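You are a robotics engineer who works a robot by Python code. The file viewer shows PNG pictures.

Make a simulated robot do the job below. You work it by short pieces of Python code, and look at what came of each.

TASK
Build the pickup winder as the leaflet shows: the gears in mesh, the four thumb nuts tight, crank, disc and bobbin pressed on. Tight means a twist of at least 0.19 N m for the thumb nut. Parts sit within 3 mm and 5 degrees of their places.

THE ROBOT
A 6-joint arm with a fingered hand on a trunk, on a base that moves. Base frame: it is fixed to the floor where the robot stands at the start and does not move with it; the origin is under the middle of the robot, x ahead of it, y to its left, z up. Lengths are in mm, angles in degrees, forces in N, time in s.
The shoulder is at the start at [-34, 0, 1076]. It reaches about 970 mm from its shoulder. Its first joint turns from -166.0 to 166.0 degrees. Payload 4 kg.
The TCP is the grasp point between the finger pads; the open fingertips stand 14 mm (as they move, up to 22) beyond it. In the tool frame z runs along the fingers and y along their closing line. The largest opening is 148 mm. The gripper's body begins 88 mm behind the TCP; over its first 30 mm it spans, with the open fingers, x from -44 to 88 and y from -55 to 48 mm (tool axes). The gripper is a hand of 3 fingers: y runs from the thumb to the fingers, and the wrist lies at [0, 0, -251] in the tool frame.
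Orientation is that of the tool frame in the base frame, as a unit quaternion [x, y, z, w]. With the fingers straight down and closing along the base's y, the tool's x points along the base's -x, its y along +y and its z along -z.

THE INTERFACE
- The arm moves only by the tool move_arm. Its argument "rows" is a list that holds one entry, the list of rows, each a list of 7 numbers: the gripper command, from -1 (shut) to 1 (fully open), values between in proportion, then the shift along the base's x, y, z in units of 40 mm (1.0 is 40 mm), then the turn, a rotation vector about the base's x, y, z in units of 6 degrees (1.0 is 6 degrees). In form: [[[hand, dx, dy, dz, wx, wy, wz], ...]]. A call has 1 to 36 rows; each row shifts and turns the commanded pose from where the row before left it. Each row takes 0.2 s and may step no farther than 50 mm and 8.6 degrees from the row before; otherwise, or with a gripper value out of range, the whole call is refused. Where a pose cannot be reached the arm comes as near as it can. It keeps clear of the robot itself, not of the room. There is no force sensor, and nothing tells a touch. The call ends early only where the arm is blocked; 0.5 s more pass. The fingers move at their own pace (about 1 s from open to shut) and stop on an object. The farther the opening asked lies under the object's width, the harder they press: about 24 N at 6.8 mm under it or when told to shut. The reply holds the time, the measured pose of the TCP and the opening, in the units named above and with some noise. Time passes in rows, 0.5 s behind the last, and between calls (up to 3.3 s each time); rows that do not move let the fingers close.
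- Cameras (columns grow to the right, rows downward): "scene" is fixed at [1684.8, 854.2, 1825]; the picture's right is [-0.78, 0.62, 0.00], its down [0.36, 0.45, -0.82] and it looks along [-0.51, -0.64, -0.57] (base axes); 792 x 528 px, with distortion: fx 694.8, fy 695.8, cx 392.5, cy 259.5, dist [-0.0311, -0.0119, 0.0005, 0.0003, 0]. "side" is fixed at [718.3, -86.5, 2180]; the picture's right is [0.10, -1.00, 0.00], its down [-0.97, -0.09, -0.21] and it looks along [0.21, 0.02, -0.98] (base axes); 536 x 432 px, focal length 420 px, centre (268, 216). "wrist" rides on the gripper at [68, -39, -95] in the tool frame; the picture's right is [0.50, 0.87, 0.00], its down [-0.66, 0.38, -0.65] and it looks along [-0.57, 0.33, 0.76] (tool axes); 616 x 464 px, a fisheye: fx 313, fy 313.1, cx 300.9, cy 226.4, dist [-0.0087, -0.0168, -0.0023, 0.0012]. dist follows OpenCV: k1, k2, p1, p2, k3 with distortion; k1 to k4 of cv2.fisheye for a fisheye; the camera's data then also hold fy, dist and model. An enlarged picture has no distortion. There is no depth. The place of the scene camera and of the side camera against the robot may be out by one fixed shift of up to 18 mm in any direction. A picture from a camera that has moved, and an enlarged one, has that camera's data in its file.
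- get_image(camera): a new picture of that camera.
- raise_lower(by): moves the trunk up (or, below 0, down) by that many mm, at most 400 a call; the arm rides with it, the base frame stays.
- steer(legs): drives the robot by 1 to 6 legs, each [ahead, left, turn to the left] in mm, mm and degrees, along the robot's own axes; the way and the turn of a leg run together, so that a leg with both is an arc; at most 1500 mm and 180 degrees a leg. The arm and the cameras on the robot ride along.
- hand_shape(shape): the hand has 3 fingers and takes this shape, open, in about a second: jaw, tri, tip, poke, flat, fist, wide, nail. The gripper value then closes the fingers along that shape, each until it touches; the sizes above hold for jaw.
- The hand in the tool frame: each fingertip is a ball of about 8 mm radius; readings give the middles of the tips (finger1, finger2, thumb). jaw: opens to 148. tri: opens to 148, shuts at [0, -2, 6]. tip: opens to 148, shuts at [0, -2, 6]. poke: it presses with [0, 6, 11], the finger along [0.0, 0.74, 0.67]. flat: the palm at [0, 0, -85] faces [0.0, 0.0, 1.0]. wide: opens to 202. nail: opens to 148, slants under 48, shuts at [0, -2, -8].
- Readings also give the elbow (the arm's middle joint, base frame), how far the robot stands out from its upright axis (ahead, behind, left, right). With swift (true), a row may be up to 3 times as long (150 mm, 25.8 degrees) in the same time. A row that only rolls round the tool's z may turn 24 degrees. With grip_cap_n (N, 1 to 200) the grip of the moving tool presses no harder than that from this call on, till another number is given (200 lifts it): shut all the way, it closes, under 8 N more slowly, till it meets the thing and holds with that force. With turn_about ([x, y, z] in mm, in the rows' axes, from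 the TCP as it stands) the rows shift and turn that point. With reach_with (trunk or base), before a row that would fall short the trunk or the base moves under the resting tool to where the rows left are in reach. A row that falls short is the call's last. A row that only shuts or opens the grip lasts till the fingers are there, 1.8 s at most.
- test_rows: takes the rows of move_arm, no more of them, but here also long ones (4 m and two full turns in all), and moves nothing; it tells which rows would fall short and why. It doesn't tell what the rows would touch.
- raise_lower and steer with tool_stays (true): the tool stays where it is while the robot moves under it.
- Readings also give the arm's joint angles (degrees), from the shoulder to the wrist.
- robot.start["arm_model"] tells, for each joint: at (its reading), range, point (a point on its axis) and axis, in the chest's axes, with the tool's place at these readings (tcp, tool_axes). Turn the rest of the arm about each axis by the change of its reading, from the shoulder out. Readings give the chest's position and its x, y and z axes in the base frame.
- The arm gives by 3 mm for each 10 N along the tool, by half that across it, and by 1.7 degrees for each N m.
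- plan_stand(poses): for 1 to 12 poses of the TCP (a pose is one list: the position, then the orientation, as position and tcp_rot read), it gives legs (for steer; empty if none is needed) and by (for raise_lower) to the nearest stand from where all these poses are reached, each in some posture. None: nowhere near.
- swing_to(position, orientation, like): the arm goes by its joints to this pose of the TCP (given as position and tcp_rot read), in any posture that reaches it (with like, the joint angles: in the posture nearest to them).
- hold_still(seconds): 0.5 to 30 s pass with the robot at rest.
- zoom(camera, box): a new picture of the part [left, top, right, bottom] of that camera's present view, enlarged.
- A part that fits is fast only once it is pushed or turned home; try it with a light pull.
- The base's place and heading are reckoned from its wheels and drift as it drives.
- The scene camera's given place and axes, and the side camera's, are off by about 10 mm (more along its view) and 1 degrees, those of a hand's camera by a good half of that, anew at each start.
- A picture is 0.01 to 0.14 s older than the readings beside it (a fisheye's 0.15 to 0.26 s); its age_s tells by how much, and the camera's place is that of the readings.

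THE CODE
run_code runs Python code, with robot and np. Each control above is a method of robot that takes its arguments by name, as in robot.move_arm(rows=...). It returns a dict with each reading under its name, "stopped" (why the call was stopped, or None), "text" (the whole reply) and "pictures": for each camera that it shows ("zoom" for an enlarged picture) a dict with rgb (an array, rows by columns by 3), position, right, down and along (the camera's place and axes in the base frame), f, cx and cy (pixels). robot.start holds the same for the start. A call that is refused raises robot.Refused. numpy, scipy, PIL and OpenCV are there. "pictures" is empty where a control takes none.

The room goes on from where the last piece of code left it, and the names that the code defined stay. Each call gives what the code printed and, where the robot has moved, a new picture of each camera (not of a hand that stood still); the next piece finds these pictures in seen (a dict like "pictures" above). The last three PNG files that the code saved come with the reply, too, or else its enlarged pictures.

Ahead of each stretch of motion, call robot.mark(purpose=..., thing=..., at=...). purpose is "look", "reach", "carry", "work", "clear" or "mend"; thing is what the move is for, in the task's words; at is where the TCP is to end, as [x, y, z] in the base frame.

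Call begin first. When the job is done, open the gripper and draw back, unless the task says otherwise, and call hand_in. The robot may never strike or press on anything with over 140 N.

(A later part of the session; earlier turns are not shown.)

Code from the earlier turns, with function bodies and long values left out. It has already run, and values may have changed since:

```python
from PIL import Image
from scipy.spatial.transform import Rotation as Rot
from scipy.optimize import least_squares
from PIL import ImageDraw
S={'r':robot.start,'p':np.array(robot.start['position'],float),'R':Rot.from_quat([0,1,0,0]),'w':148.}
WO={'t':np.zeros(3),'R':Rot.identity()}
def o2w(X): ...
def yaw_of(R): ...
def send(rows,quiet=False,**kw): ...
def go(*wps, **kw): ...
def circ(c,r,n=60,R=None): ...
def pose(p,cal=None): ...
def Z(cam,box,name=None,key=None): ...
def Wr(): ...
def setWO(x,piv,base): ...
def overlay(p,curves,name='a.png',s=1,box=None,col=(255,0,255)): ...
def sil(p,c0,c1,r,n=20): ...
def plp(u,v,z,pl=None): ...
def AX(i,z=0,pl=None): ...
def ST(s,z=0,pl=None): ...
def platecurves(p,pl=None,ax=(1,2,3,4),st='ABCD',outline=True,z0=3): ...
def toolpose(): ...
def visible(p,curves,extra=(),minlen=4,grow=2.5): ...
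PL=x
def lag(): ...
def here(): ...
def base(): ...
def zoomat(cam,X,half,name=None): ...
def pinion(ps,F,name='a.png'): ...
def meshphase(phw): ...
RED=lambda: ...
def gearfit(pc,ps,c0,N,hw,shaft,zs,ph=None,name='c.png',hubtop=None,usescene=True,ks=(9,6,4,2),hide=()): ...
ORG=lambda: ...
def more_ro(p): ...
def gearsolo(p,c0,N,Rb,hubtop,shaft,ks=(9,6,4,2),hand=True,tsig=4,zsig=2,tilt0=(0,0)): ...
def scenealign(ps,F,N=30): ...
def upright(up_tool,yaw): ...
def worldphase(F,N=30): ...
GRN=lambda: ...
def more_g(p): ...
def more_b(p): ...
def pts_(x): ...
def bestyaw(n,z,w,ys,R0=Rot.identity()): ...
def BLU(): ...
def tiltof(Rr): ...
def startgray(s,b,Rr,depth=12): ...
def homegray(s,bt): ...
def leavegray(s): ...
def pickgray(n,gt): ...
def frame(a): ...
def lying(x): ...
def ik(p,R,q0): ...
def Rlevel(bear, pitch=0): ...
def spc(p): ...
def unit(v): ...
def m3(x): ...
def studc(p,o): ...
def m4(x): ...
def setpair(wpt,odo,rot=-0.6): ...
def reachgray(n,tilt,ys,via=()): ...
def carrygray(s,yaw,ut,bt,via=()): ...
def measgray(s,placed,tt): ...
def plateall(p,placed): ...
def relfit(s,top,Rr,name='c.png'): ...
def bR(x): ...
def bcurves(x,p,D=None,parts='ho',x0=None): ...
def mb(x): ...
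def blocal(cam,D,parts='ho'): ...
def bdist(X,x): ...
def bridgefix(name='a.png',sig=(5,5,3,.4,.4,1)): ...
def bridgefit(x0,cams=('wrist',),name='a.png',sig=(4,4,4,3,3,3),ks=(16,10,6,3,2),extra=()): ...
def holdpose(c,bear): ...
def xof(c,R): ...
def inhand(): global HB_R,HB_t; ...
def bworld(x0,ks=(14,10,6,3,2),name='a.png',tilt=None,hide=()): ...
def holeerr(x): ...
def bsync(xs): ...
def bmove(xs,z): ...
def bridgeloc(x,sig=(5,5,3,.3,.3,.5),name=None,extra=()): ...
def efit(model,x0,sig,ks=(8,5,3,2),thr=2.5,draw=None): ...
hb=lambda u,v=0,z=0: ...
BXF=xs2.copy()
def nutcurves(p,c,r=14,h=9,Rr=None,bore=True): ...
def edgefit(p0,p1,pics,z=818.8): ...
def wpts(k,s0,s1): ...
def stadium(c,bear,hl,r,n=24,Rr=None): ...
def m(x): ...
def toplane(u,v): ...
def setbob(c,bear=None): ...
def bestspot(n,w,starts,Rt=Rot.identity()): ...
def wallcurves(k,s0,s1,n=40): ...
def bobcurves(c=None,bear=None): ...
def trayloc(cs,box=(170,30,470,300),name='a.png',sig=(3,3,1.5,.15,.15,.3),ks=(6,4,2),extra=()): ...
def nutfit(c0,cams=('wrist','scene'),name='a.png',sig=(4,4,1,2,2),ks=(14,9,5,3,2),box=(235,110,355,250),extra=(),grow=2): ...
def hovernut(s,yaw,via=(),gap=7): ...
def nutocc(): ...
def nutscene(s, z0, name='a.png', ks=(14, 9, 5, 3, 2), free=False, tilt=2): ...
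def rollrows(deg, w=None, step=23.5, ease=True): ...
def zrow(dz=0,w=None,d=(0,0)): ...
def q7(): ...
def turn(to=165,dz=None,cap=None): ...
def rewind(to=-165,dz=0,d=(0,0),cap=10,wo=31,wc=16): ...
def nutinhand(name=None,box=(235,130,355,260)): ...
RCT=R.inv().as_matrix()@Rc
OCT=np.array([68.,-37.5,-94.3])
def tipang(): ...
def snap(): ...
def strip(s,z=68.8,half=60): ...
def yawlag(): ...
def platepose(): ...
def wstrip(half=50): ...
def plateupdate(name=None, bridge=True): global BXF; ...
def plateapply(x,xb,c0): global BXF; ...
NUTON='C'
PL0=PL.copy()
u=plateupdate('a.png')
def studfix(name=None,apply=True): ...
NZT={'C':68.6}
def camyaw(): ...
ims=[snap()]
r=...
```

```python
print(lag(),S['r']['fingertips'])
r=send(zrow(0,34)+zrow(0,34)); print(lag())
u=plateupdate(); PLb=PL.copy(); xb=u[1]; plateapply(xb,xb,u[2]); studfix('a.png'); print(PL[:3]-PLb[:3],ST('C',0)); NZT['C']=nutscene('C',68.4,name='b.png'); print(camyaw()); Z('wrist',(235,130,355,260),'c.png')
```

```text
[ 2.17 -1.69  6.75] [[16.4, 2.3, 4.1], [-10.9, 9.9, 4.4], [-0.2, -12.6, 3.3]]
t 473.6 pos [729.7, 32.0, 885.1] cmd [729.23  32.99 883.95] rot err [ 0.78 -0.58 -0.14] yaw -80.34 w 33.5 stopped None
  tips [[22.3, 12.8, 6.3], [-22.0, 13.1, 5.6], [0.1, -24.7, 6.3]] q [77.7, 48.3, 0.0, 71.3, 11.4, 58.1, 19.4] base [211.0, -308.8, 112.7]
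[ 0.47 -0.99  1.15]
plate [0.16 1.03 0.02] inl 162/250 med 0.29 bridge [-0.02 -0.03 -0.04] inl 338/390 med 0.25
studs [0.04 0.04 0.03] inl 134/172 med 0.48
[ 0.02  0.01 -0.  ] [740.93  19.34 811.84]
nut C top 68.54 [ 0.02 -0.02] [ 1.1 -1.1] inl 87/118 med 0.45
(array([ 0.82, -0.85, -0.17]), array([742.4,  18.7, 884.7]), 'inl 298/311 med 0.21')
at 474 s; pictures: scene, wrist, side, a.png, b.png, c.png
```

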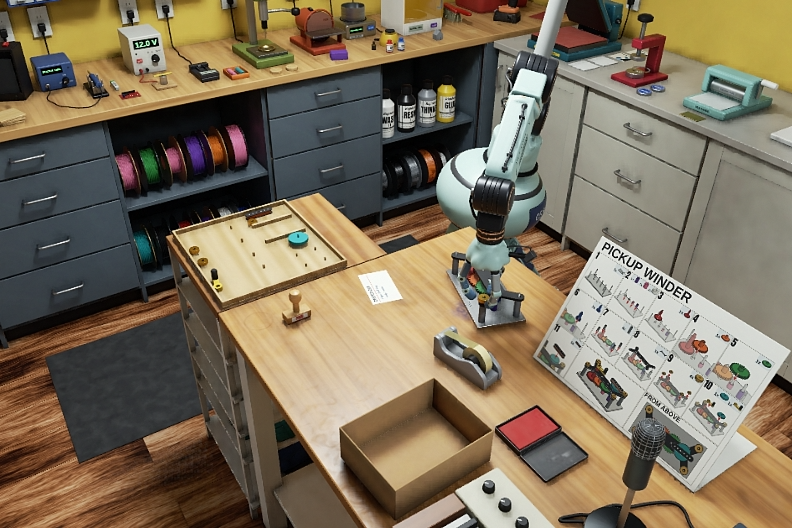

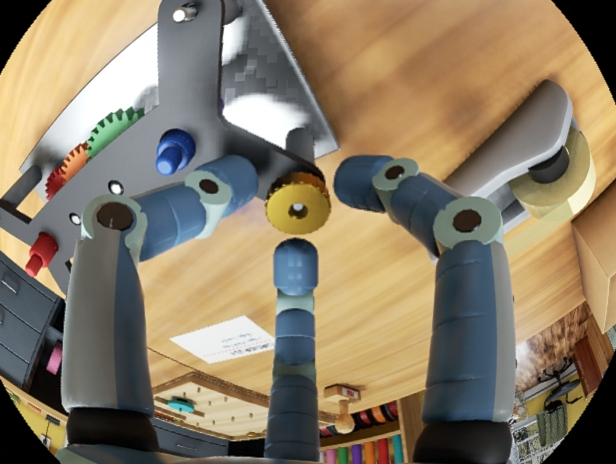

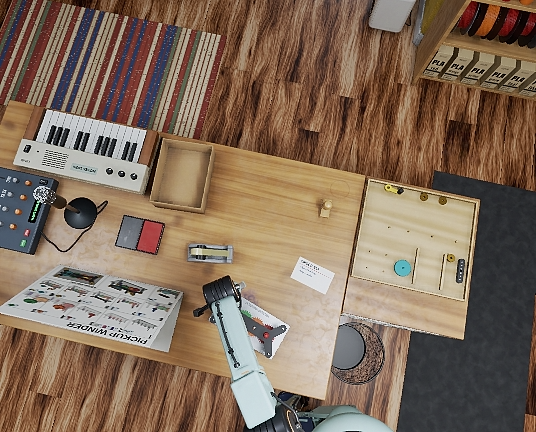

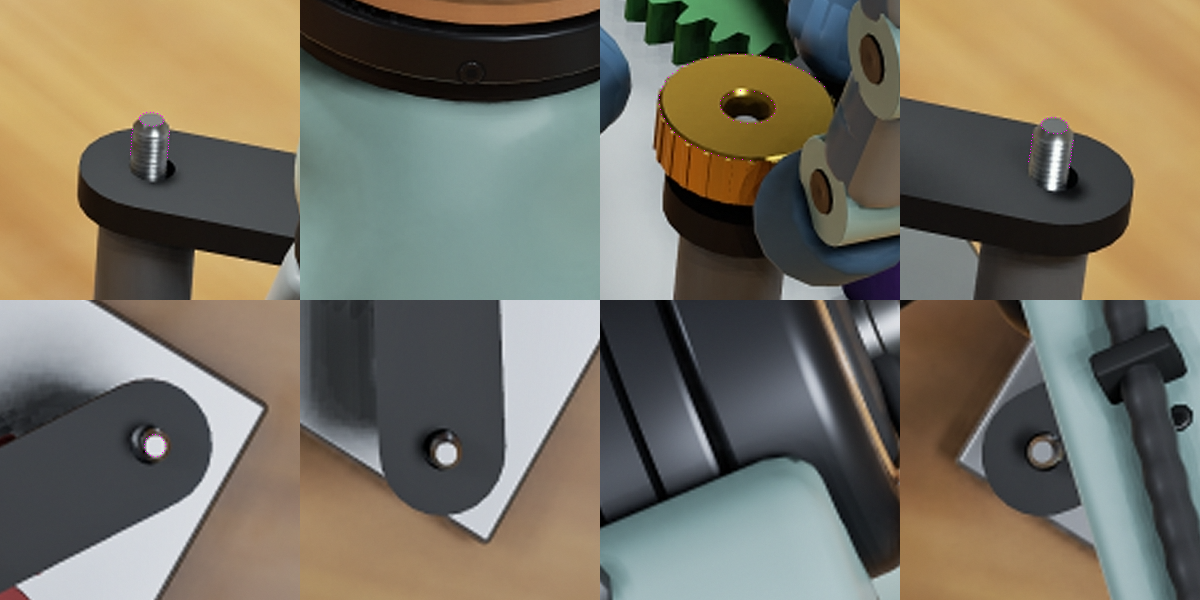

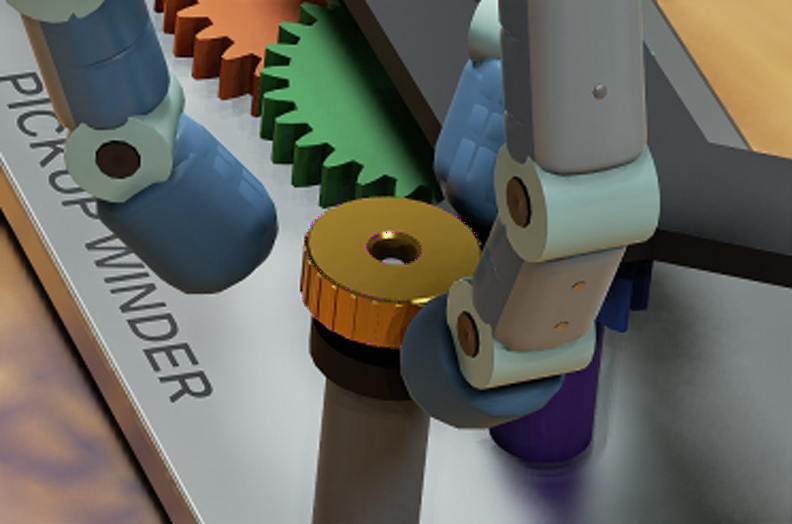

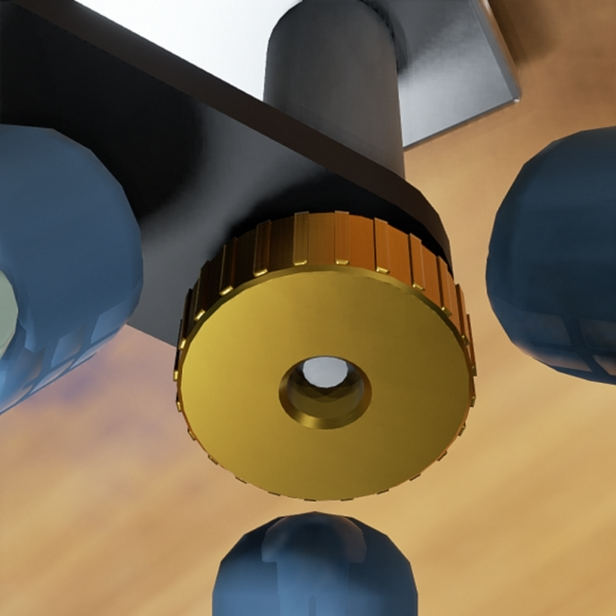

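```python
def armdir(s):
    su,sv={'A':(-1,-1),'B':(-1,1),'C':(1,-1),'D':(1,1)}[s]; return unit(plp(su*69.8,0,0)-ST(s,0))
def leanR(s,deg): a=armdir(s); return Rot.from_rotvec(np.radians(deg)*np.array([a[1],-a[0],0]))
def lean(dR,dz=0,n=1):
    t,R=toolpose(); c=t+R.apply([0,0,5.7]); return dict(d=c+dR.apply(t-c)-t+[0,0,dz],R=dR*WO['R']*S['R'],n=n)
L5=leanR('C',5); print(L5.apply(armdir('C')))
go(lean(L5,n=2),quiet=True); send(rollrows(-132-q7())+zrow(-1.7)+zrow(0),quiet=True); print(lag(),camyaw()); ims=[snap()]
r=send(zrow(0,16),quiet=True,grip_cap_n=14); print(r['width'],tipang(),r['fingertips'],lag(),camyaw()); ims.append(snap())
Image.fromarray(np.hstack(ims)).save('b.png'); zoomat('scene',ST('C',66),14,'a.png')
```

```text
[-0.99 -0.14  0.09]
[-0.02 -0.27  1.17] (array([ 0.02,  0.77, -0.24]), array([737.7,  20. , 882.9]), 'inl 280/290 med 0.18')
21.0 (array([-1.6, -1.8, -0.3]), np.float64(-1.2), np.float64(18.3)) [[16.1, 8.7, 4.6], [-15.0, 9.3, 6.0], [-0.1, -19.0, 6.4]] [1.08 0.13 0.17] (array([ 0.53,  1.98, -0.43]), array([751.6,  23.9, 890.3]), 'inl 225/251 med 0.24')
at 478 s; pictures: scene, wrist, side, b.png, a.png
```

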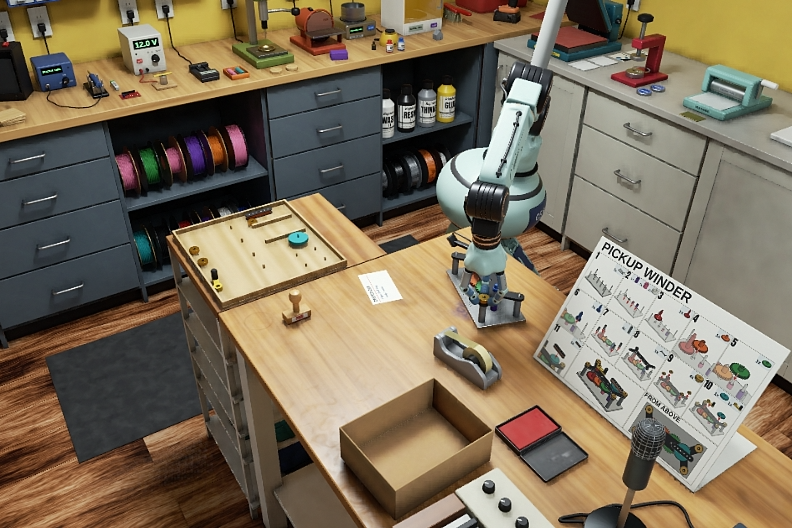

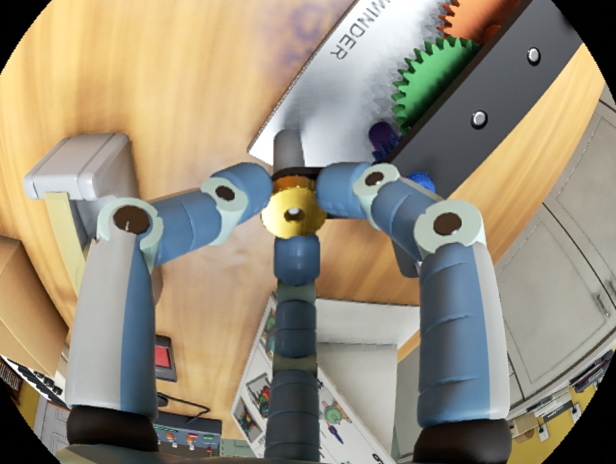

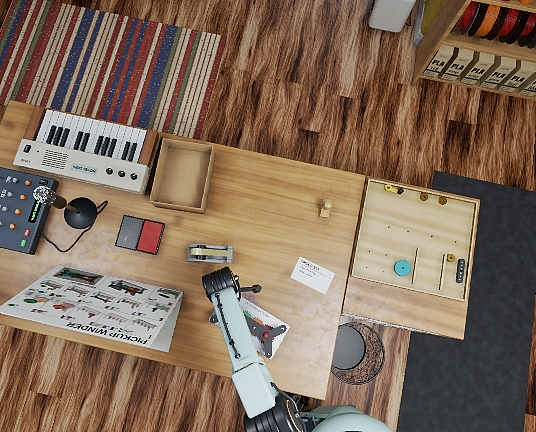

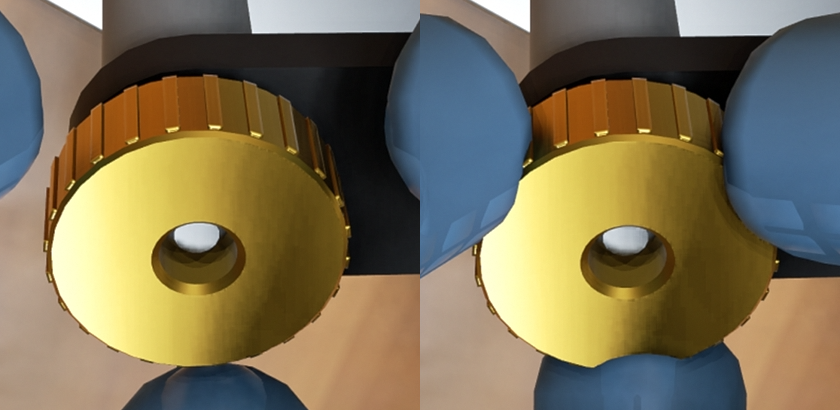

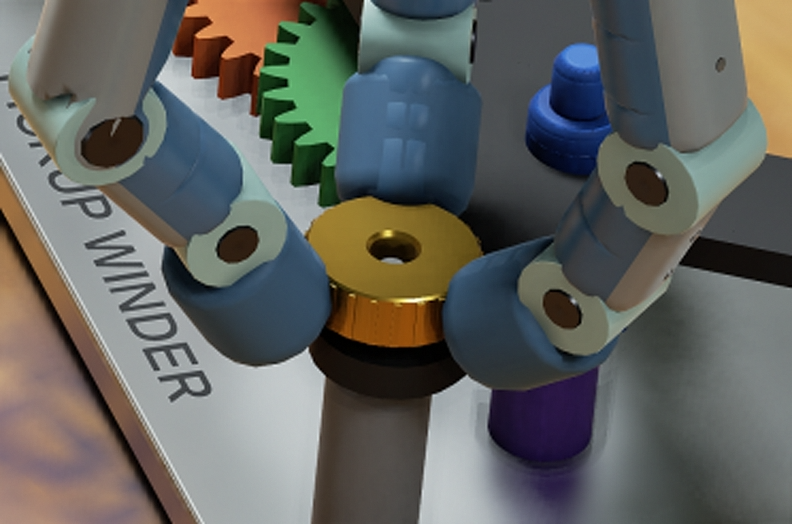

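```python
def snap(): return Z('wrist',(235,130,355,260))['rgb'][170:520,110:510]
def mont(ims,k=4,name='b.png'):
    ims=list(ims)+[ims[0]*0]*(-len(ims)%k); Image.fromarray(np.vstack([np.hstack(ims[i:i+k]) for i in range(0,len(ims),k)])).save(name)
ims=[snap()]; l0=lag()[2]
for i in range(4):
    r=send(rollrows(15,ease=False),quiet=True); a=tipang(); print(q7(),a,yawlag(),lag(),[t_[2] for t_ in r['fingertips']]); ims.append(snap())
    if a[1]<-8 or lag()[2]>l0+1.8: break
mont(ims,3); zoomat('scene',ST('C',66),14,'a.png')
```

```text
-116.7 (array([ -9.6, -10. ,  -2. ]), np.float64(-7.2), np.float64(17.7)) -0.06 [ 0.58 -0.07 -0.13] [5.4, 5.9, 5.7]
-101.9 (array([-9.6, -6.3, -2. ]), np.float64(-6.0), np.float64(17.4)) -0.13 [1.08 0.13 0.17] [5.4, 6.1, 5.7]
-87.3 (array([-11.9, -10.9,  -2. ]), np.float64(-8.2), np.float64(17.8)) 0.14 [-1.22 -0.87  0.87] [4.2, 6.7, 5.7]
at 480 s; pictures: scene, wrist, side, b.png, a.png
```

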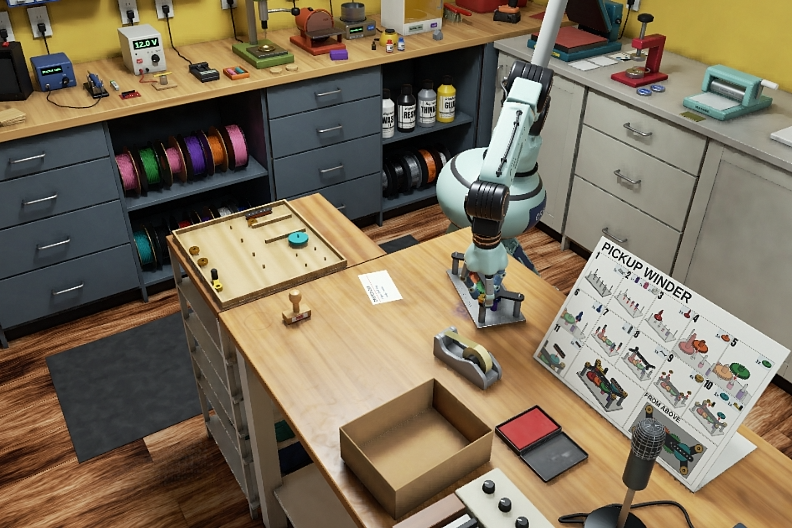

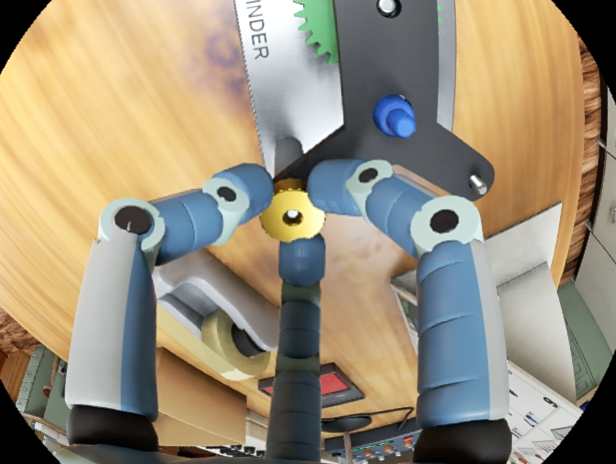

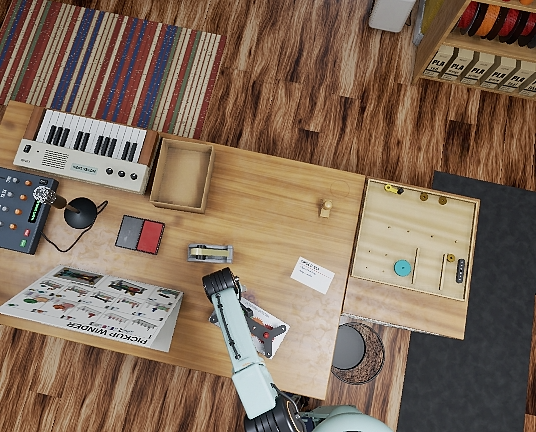

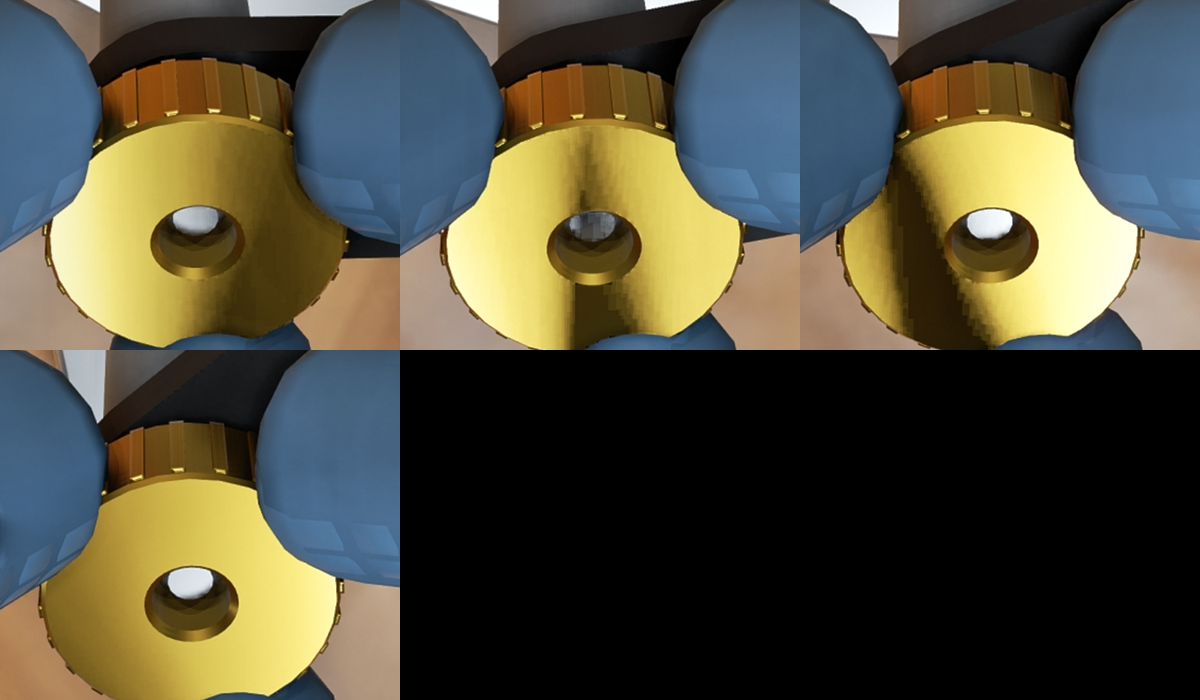

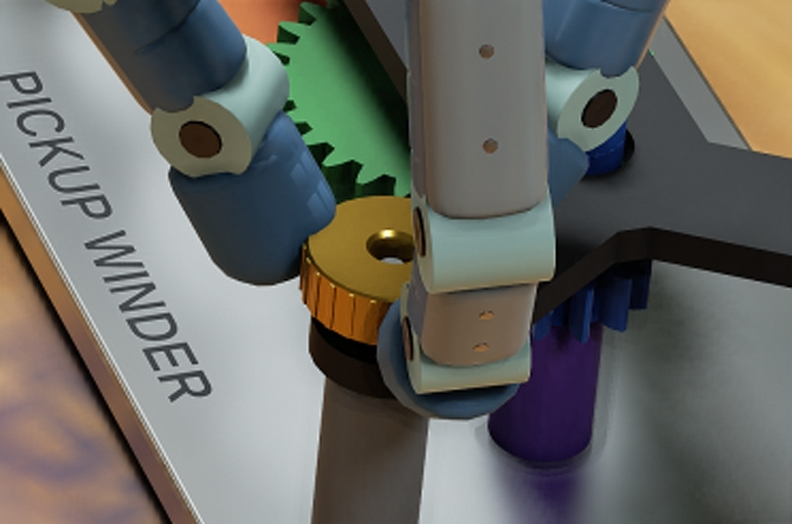

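```python
sts=[strip('C',68.5,half=80)]; ims=[snap()]
r=send(rollrows(7,ease=False),quiet=True); print(q7(),tipang(),yawlag(),lag(),[t_[2] for t_ in r['fingertips']]); ims.append(snap()); sts.append(strip('C',68.5,half=80))
mont(ims,2); Image.fromarray(np.vstack(sts)).resize((1282,80*len(sts))).save('a.png'); PW_loaded=Wr()
```

```text
-80.5 (array([ 12.3, -10.6,   0.3]), np.float64(0.7), np.float64(18.2)) 0.46 [-0.52  0.33  0.47] [3.3, 5.8, 6.2]
at 481 s; pictures: scene, wrist, side, b.png, a.png
```

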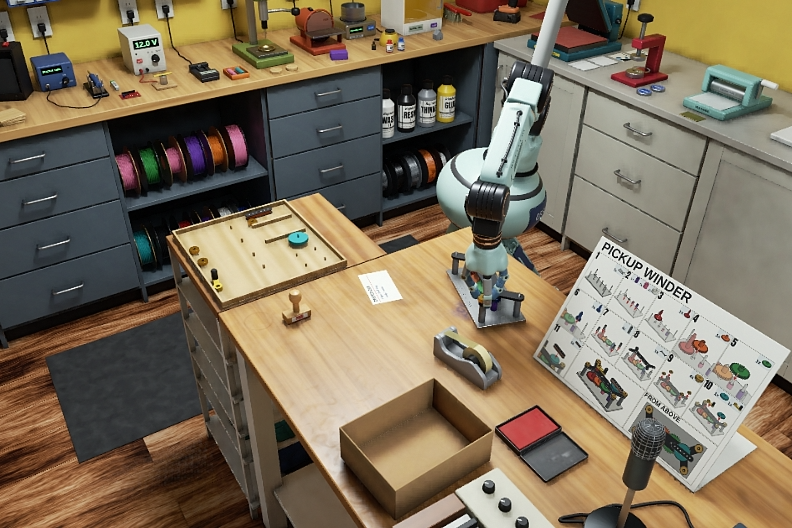

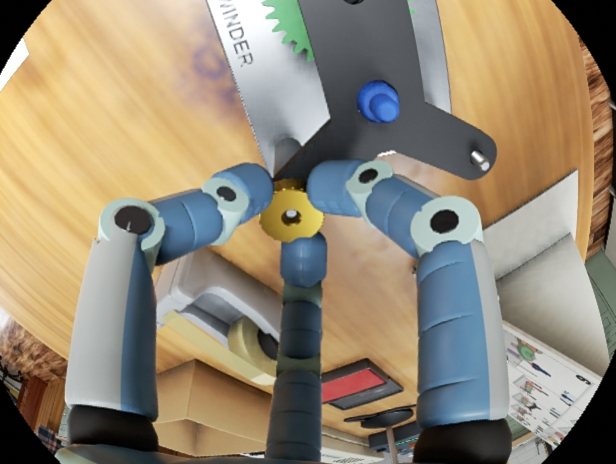

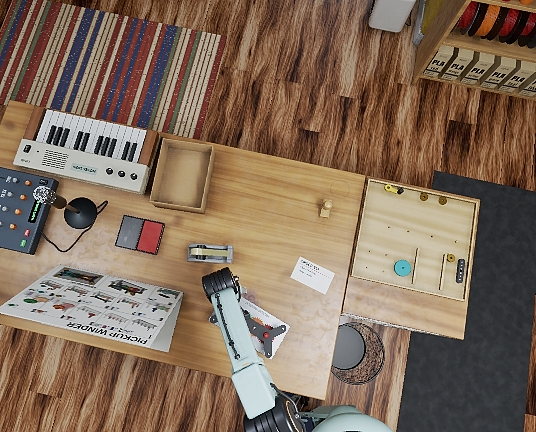

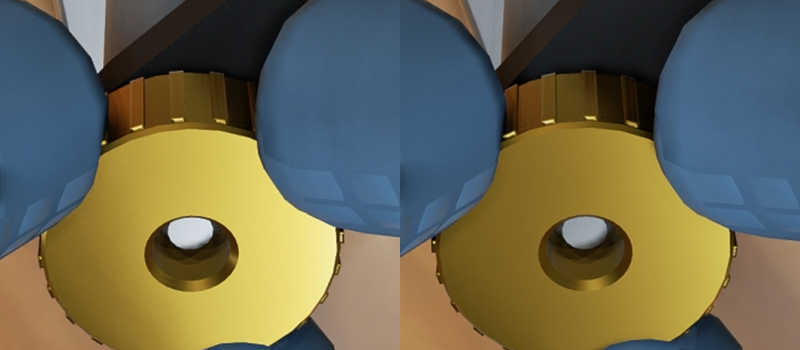

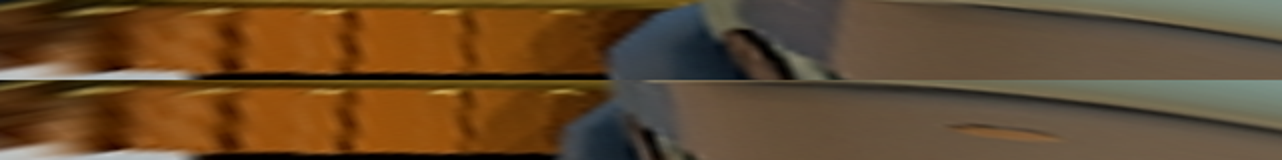

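```python
import cv2
def bearings(p,uv):
    K=np.array([[p['f'],0,p['cx']],[0,p.get('fy',p['f']),p['cy']],[0,0,1]]); x=cv2.fisheye.undistortPoints(uv.reshape(-1,1,2).astype(float),K,np.array(p['dist'],float)[:4]).reshape(-1,2)
    b=np.hstack([x,np.ones((len(x),1))]); return b/np.linalg.norm(b,axis=1)[:,None]
def camrot(p1,p2,name=None):
    # turn and shift of the camera from p1 to p2, from the still surroundings
    g=[cv2.GaussianBlur(cv2.cvtColor(p['rgb'],cv2.COLOR_RGB2GRAY),(0,0),0.8).astype(np.float32) for p in(p1,p2)]
    g=[np.clip((a-cv2.GaussianBlur(a,(0,0),8))*2.5+128,0,255).astype(np.uint8) for a in g]
    H,W_=g[0].shape; vv,uu=np.mgrid[:H,:W_]; mask=(np.hypot(uu-301,vv-226)<325)&(vv>8)&(vv<445)
    mask&=~((uu>48)&(uu<175)&(vv>180))&~((uu>400)&(uu<535)&(vv>180))&~((uu>255)&(uu<345)&(vv>150))&~((uu>100)&(uu<480)&(vv>135)&(vv<275))
    pts=cv2.goodFeaturesToTrack(g[0],700,0.003,6,mask=mask.astype(np.uint8)); q,st,er=cv2.calcOpticalFlowPyrLK(g[0],g[1],pts,None,winSize=(15,15),maxLevel=2,criteria=(3,50,1e-3))
    ok=st.ravel()==1; a=pts[ok,0]; b=q[ok,0]; A=bearings(p1,a); B=bearings(p1,b); o,Rc=pose(p1); d=A@Rc.T
    s=np.where(d[:,2]<-.02,(801-o[2])/np.minimum(d[:,2],-.02),1e4); X=o+d*s[:,None]; ontable=(X[:,0]>480)&(X[:,0]<1150)&(X[:,1]>-350)&(X[:,1]<900); s=np.where(ontable,s*.9,np.clip(s*4,900,3000))
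    def res(x):
        Y=d*s[:,None]-x[3:]; Y=Rot.from_rotvec(np.radians(x[:3])).inv().apply(Y)@Rc; Y/=np.linalg.norm(Y,axis=1)[:,None]; return ((Y-B)*313).ravel()
    r=least_squares(res,np.zeros(6),loss='cauchy',f_scale=.1); e=np.linalg.norm(res(r.x).reshape(-1,3),axis=1); print('camrot',r.x.round(3),'n',len(e),'med %.3f'%np.median(e),'-> %.2f Nm'%(-r.x[2]/1.7)); return r.x
p1=Wr(); print(p1.keys()); camrot(PW_loaded,p1)
r=send(zrow(0,33)+zrow(0,33)); p2=Wr(); camrot(PW_loaded,p2); camrot(p1,p2); print(yawlag())
```

```text
dict_keys(['position', 'right', 'down', 'along', 'f', 'cx', 'cy', 'fy', 'dist', 'model', 'age_s', 'rgb', 'WO'])
camrot [ 0.    0.   -0.    0.   -0.   -0.01] n 426 med 0.069 -> 0.00 Nm
t 482.2 pos [729.8, 33.1, 882.8] cmd [729.72  33.07 882.23] rot err [0.58 0.4  0.13] yaw 18.70 w 33.8 stopped None
  tips [[20.4, 13.2, 6.0], [-21.2, 12.9, 5.8], [0.5, -23.7, 6.0]] q [78.4, 52.1, 0.0, 64.6, 12.7, 65.9, -80.1] base [211.0, -308.8, 112.7]
camrot [-0.01 -0.28 -1.93 -1.32  1.33 -0.45] n 414 med 0.768 -> 1.14 Nm
camrot [-0.01 -0.28 -1.93 -1.31  1.34 -0.46] n 403 med 0.759 -> 1.14 Nm
0.13
at 482 s; pictures: scene, wrist, side
```

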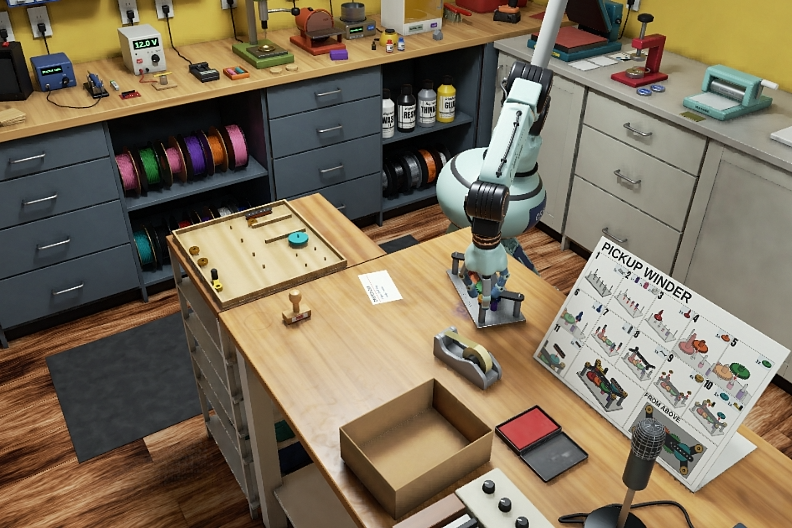

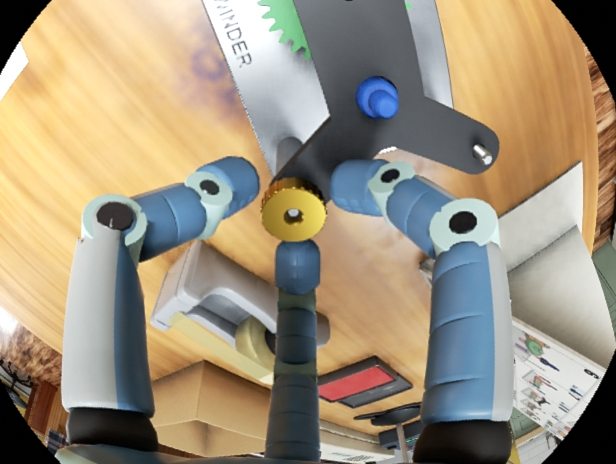

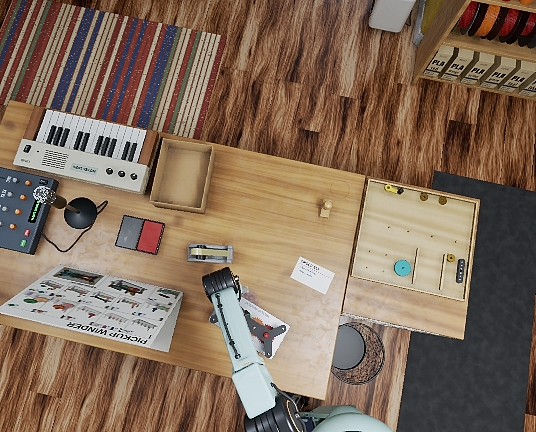

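```python
def toolyaw(): return yaw_of(toolpose()[1])
go(lean(L5.inv(),dz=3,n=2),quiet=True); print(toolyaw(),q7())
y1=np.degrees(np.arctan2(*armdir('C')[1::-1]))-180+90+5
send(rollrows(-((y1-toolyaw())%360))+zrow(-3.3)+zrow(0)+zrow(0),quiet=True); print(toolyaw(),q7(),S['p'],lag()); ims=[snap()]; sts=[strip('C',68.5,half=80)]
r=send(zrow(0,14),quiet=True,grip_cap_n=20); send(zrow(0),quiet=True); print(r['width'],tipang(),r['fingertips'],lag(),yawlag()); ims.append(snap()); sts.append(strip('C',68.5,half=80))
for i in range(2):
    r=send(rollrows(5,ease=False)+rollrows(5,ease=False)+zrow(0)+zrow(0),quiet=True); print(q7(),tipang(),yawlag(),lag(),[t_[2] for t_ in r['fingertips']]); ims.append(snap()); sts.append(strip('C',68.5,half=80))
mont(ims,4); Image.fromarray(np.vstack(sts)).resize((1282,80*len(sts))).save('a.png'); PW_loaded=Wr()
```

```text
17.935669230403605 -79.0
103.10142431798633 -164.8 [729.23  32.99 881.95] [-0.03 -1.09  0.75]
23.6 (array([-0.5, -1. , -0.3]), np.float64(-0.6), np.float64(17.6)) [[14.5, 8.2, 5.1], [-14.8, 8.9, 4.4], [-0.1, -18.9, 4.6]] [ 0.67 -0.19  0.25] -0.03
-154.7 (array([-5.8, -8.3, -0.9]), np.float64(-5.0), np.float64(17.3)) 0.05 [1.07 0.01 0.05] [4.1, 4.7, 4.5]
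-144.6 (array([  8. , -12.8,  -0.9]), np.float64(-1.9), np.float64(17.4)) 0.16 [ 0.47 -0.09  0.05] [4.2, 5.3, 4.5]
at 488 s; pictures: scene, wrist, side, b.png, a.png
```

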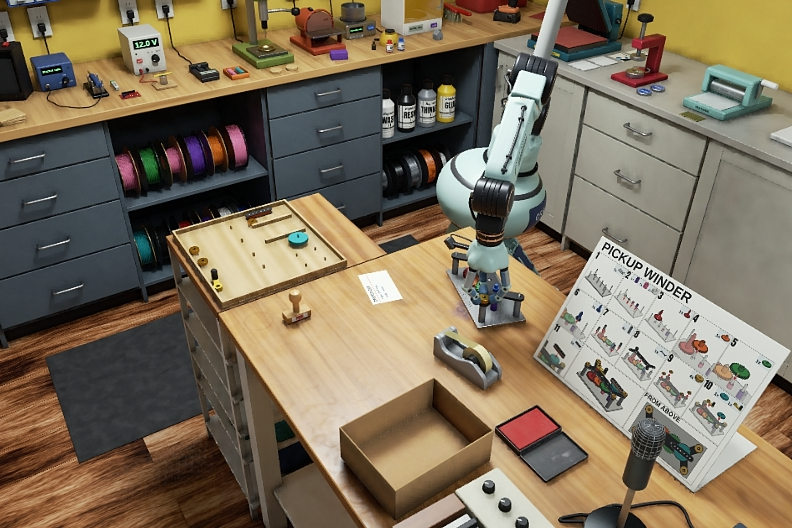

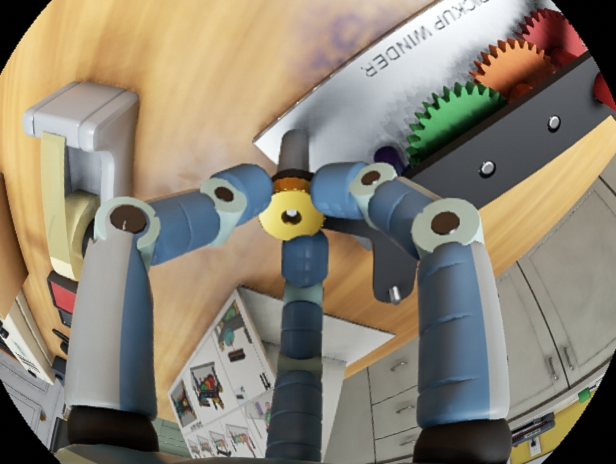

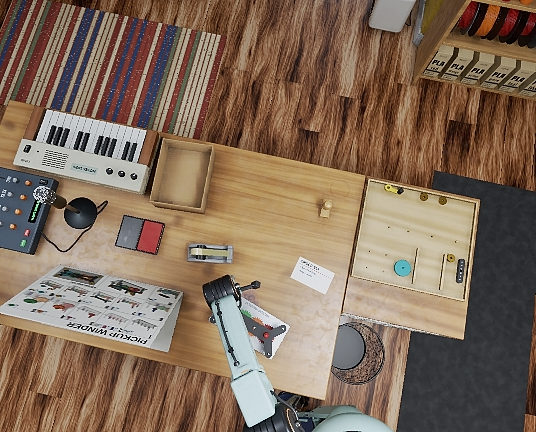

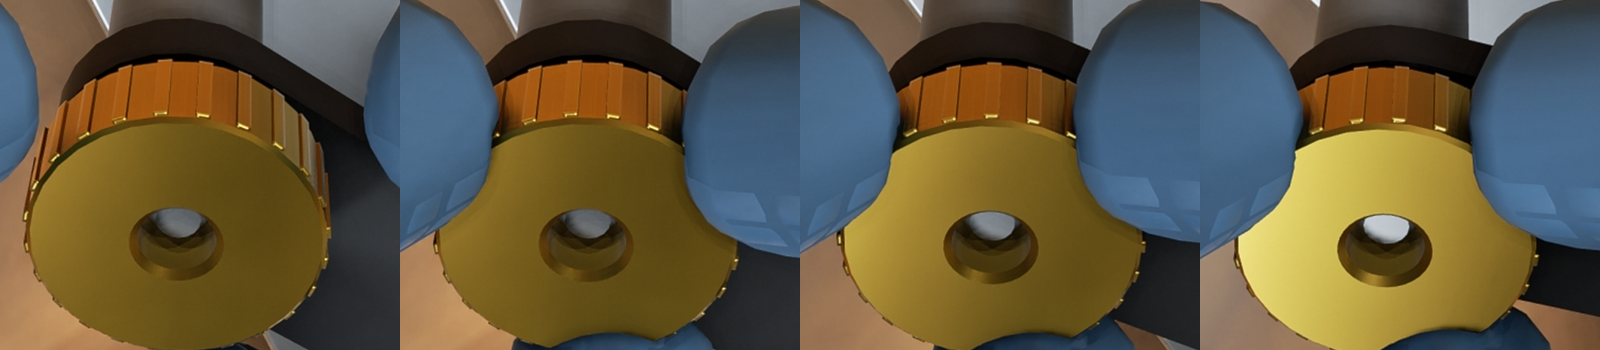

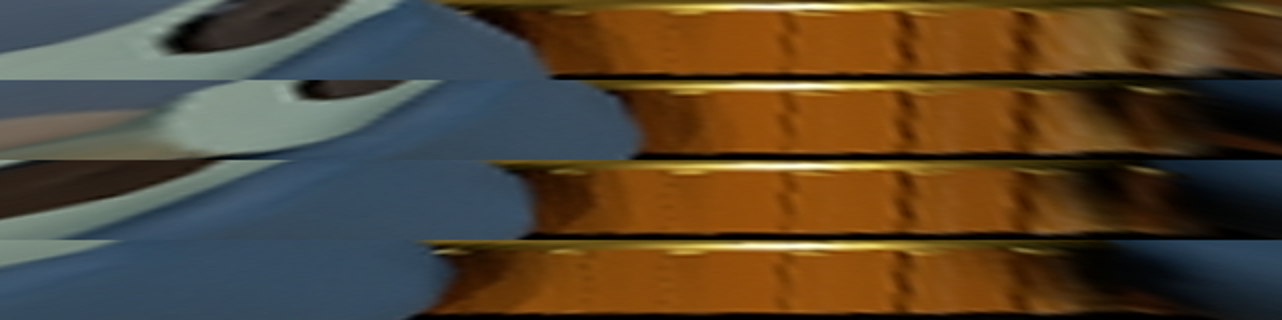

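```python
print(q7(),yawlag()); r=send(zrow(0,33)+zrow(0,33)+zrow(0,33),quiet=True); p2=Wr(); camrot(PW_loaded,p2); print(q7(),yawlag(),lag()); mont([snap()],1)
```

```text
-144.6 0.16
camrot [ 0.05  0.   -0.3   0.49  0.64  1.05] n 540 med 0.295 -> 0.17 Nm
-144.4 -0.16 [ 0.47  0.21 -0.15]
at 489 s; pictures: scene, wrist, side, b.png
```

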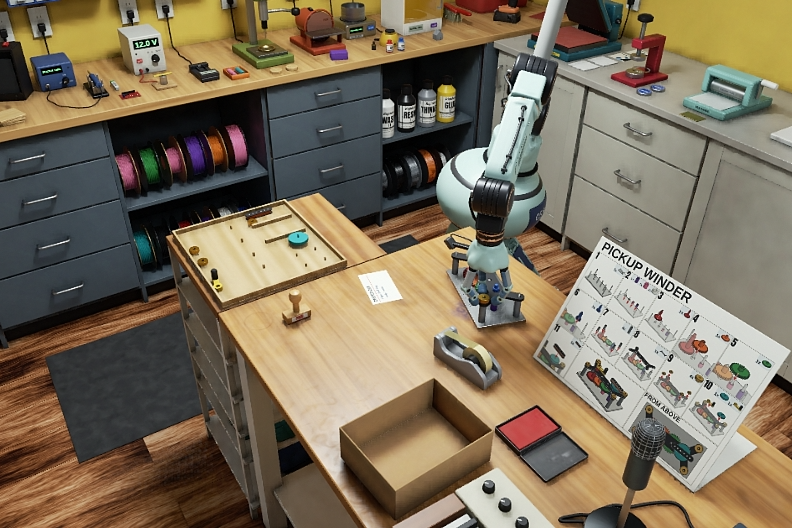

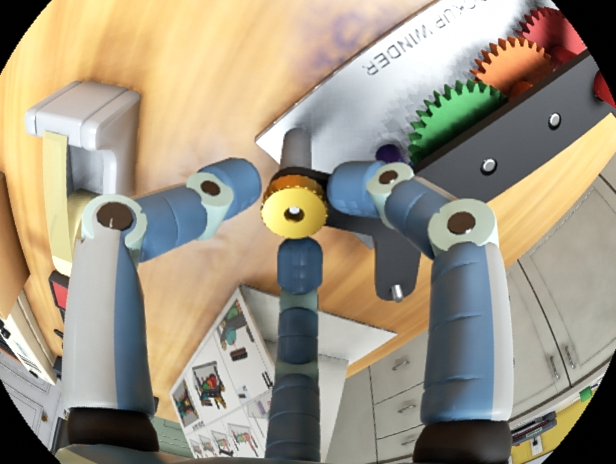

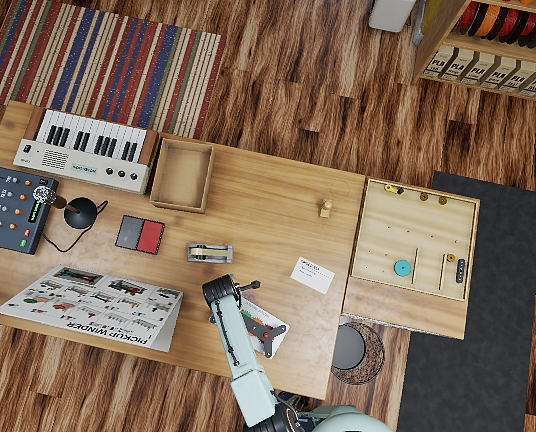

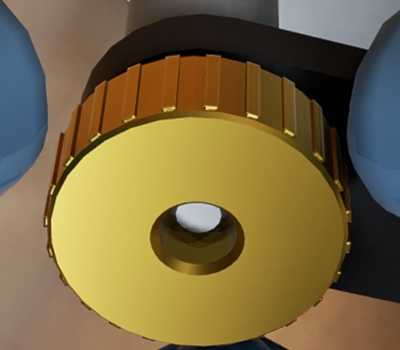

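```python
def camrot(p1,p2,name=None,quiet=False):
    g=[cv2.GaussianBlur(cv2.cvtColor(p['rgb'],cv2.COLOR_RGB2GRAY),(0,0),0.8).astype(np.float32) for p in(p1,p2)]
    g=[np.clip((a-cv2.GaussianBlur(a,(0,0),8))*3+128,0,255).astype(np.uint8) for a in g]
    H,W_=g[0].shape; vv,uu=np.mgrid[:H,:W_]; mask=(np.hypot(uu-301,vv-226)<330)&(vv>8)&(vv<442)
    mask&=~((uu>50)&(uu<172)&(vv>185))&~((uu>402)&(uu<528)&(vv>185))&~((uu>258)&(uu<342)&(vv>150))&~((uu>100)&(uu<480)&(vv>140)&(vv<280))
    pts=cv2.goodFeaturesToTrack(g[0],900,0.002,5,mask=mask.astype(np.uint8)); q,st,er=cv2.calcOpticalFlowPyrLK(g[0],g[1],pts,None,winSize=(13,13),maxLevel=2,criteria=(3,60,1e-3))
    qb,st2,_=cv2.calcOpticalFlowPyrLK(g[1],g[0],q,None,winSize=(13,13),maxLevel=2,criteria=(3,60,1e-3))
    ok=(st.ravel()==1)&(np.linalg.norm(qb-pts,axis=2).ravel()<.15); a=pts[ok,0]; b=q[ok,0]; A=bearings(p1,a); B=bearings(p1,b); o,Rc=pose(p1); d=A@Rc.T
    gx=cv2.Sobel(g[0],cv2.CV_32F,1,0); gy=cv2.Sobel(g[0],cv2.CV_32F,0,1); J=[cv2.boxFilter(v,-1,(13,13))[a[:,1].astype(int),a[:,0].astype(int)] for v in(gx*gx,gx*gy,gy*gy)]
    M=np.stack([np.stack([J[0],J[1]],1),np.stack([J[1],J[2]],1)],1); w_,V=np.linalg.eigh(M); Wt=V*np.sqrt(np.clip(w_/4000,0,1))[:,None,:]
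    s=np.where(d[:,2]<-.02,(801-o[2])/np.minimum(d[:,2],-.02),1e4); X=o+d*s[:,None]; ontable=(X[:,0]>470)&(X[:,0]<1150)&(X[:,1]>-350)&(X[:,1]<900)
    # inverse depth prior: table things lie between the table and 60 per cent of that way; the rest is far
    i0=np.where(ontable,1.2/s,1/1500.); si=np.where(ontable,.35/s,1/3000.); lf=(~ontable)&(d[:,1]>0.45*np.hypot(d[:,0],d[:,1])); i0[lf]=1/500.; si[lf]=1/400.
    K=np.array([[p1['f'],0,p1['cx']],[0,p1['fy'],p1['cy']],[0,0,1]]); D=np.array(p1['dist'],float)[:4]
    def px(x,inv):
        Y=Rot.from_rotvec(np.radians(x[:3])).inv().apply(d-inv[:,None]*x[3:])@Rc; th=np.arctan2(np.hypot(Y[:,0],Y[:,1]),Y[:,2]); td=th*(1+D[0]*th**2+D[1]*th**4+D[2]*th**6+D[3]*th**8); return Y[:,:2]/np.hypot(Y[:,0],Y[:,1])[:,None]*td[:,None]*313
    u0=px(np.zeros(6),i0); f=b-a
    def res(x):
        r=np.einsum('ni,nij->nj',px(x,i0)-u0-f,Wt)/.1; j=np.einsum('ni,nij->nj',px(x,i0+si)-px(x,i0),Wt)/.1; k=-(r*j).sum(1)/((j*j).sum(1)+1)
        return np.concatenate([(r+k[:,None]*j).ravel(),k])
    r=least_squares(res,[0,0,0,.1,.1,.1],loss='soft_l1'); r=least_squares(res,r.x,loss='cauchy'); e=np.linalg.norm(res(r.x)[:2*len(a)].reshape(-1,2),axis=1)*.1; cov=np.linalg.inv(r.jac.T@r.jac)
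    if not quiet: print('camrot',r.x.round(3),'n',len(e),(~ontable&~lf).sum(),'med %.3f'%np.median(e),'-> %.3f +- %.3f Nm'%(-r.x[2]/1.7,np.sqrt(cov[2,2])/1.7))
    if name:
        im=Image.fromarray(p1['rgb']).resize((1232,928)); dr=ImageDraw.Draw(im)
        for (u,v),(du,dv),ee,ot in zip(a,f,e,ontable): dr.line([2*u,2*v,2*u+12*du,2*v+12*dv],fill=(255,0,0) if ee>.3 else (0,255,0) if ot else (0,0,255))
        im.save(name)
    return -r.x[2]/1.7
camrot(PW_loaded,p2,'a.png')
```

```text
camrot [ 0.02  0.03 -0.28  0.61  0.79  1.06] n 649 59 med 0.096 -> 0.164 +- 0.002 Nm
at 489 s; pictures: a.png
```

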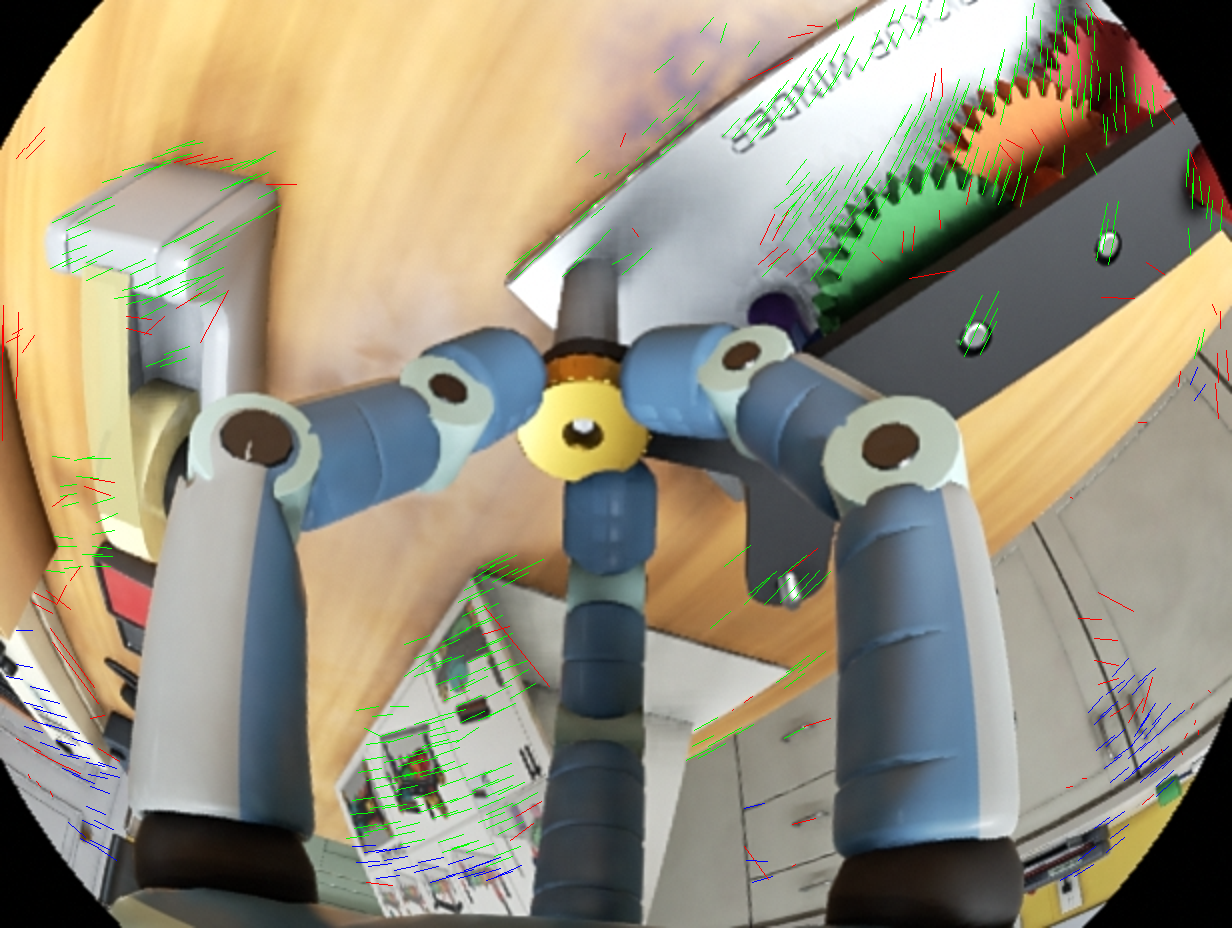

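```python
send(zrow(0.6)+rollrows(-26)+zrow(0),quiet=True); print(toolyaw(),q7(),lag()); ims=[snap()]; sts=[strip('C',68.5,half=80)]
r=send(zrow(0,10),quiet=True,grip_cap_n=200); print(r['width'],tipang(),r['fingertips'],lag(),yawlag()); ims.append(snap())
r=send(rollrows(8,ease=False)*3+zrow(0),quiet=True); print(q7(),tipang(),yawlag(),lag(),[t_[2] for t_ in r['fingertips']]); ims.append(snap()); sts.append(strip('C',68.5,half=80))
if tipang()[2]>16:
    r=send(rollrows(6,ease=False)*2+zrow(0)+zrow(0),quiet=True); print(q7(),tipang(),yawlag(),lag(),[t_[2] for t_ in r['fingertips']]); ims.append(snap()); sts.append(strip('C',68.5,half=80))
PW_loaded=Wr(); Image.fromarray(PW_loaded['rgb']).save('c.png'); sc_l=zoomat('scene',ST('C',66),14)
r=send(zrow(0,33)+zrow(0,33)+zrow(0,33),quiet=True); p2=Wr(); camrot(PW_loaded,p2); print(q7(),yawlag(),lag()); ims.append(snap()); sts.append(strip('C',68.5,half=80))
mont(ims,3); Image.fromarray(np.vstack(sts)).resize((1282,80*len(sts))).save('a.png')
```

```text
109.08341976156976 -170.5 [ 0.07 -0.29 -0.75]
26.9 (array([-0.5,  1.3,  0.9]), np.float64(0.6), np.float64(17.2)) [[14.7, 8.3, 4.0], [-14.6, 8.0, 3.9], [0.3, -18.2, 4.6]] [ 1.27 -0.59  0.65] -0.14
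-146.6 (array([-16.1, -14.1,   0.9]), np.float64(-9.8), np.float64(17.6)) 0.03 [ 0.97 -1.09 -0.55] [4.8, 4.6, 4.6]
-134.8 (array([ 13.7, -14.1,   0.6]), np.float64(0.1), np.float64(17.6)) 0.48 [-0.23 -1.69  0.85] [4.3, 4.6, 5.3]
camrot [ 0.04  0.02 -0.4   0.37  0.64  1.11] n 514 29 med 0.101 -> 0.233 +- 0.002 Nm
-134.4 -0.1 [ 0.57 -0.49 -0.05]
at 496 s; pictures: scene, wrist, side, c.png, b.png, a.png
```

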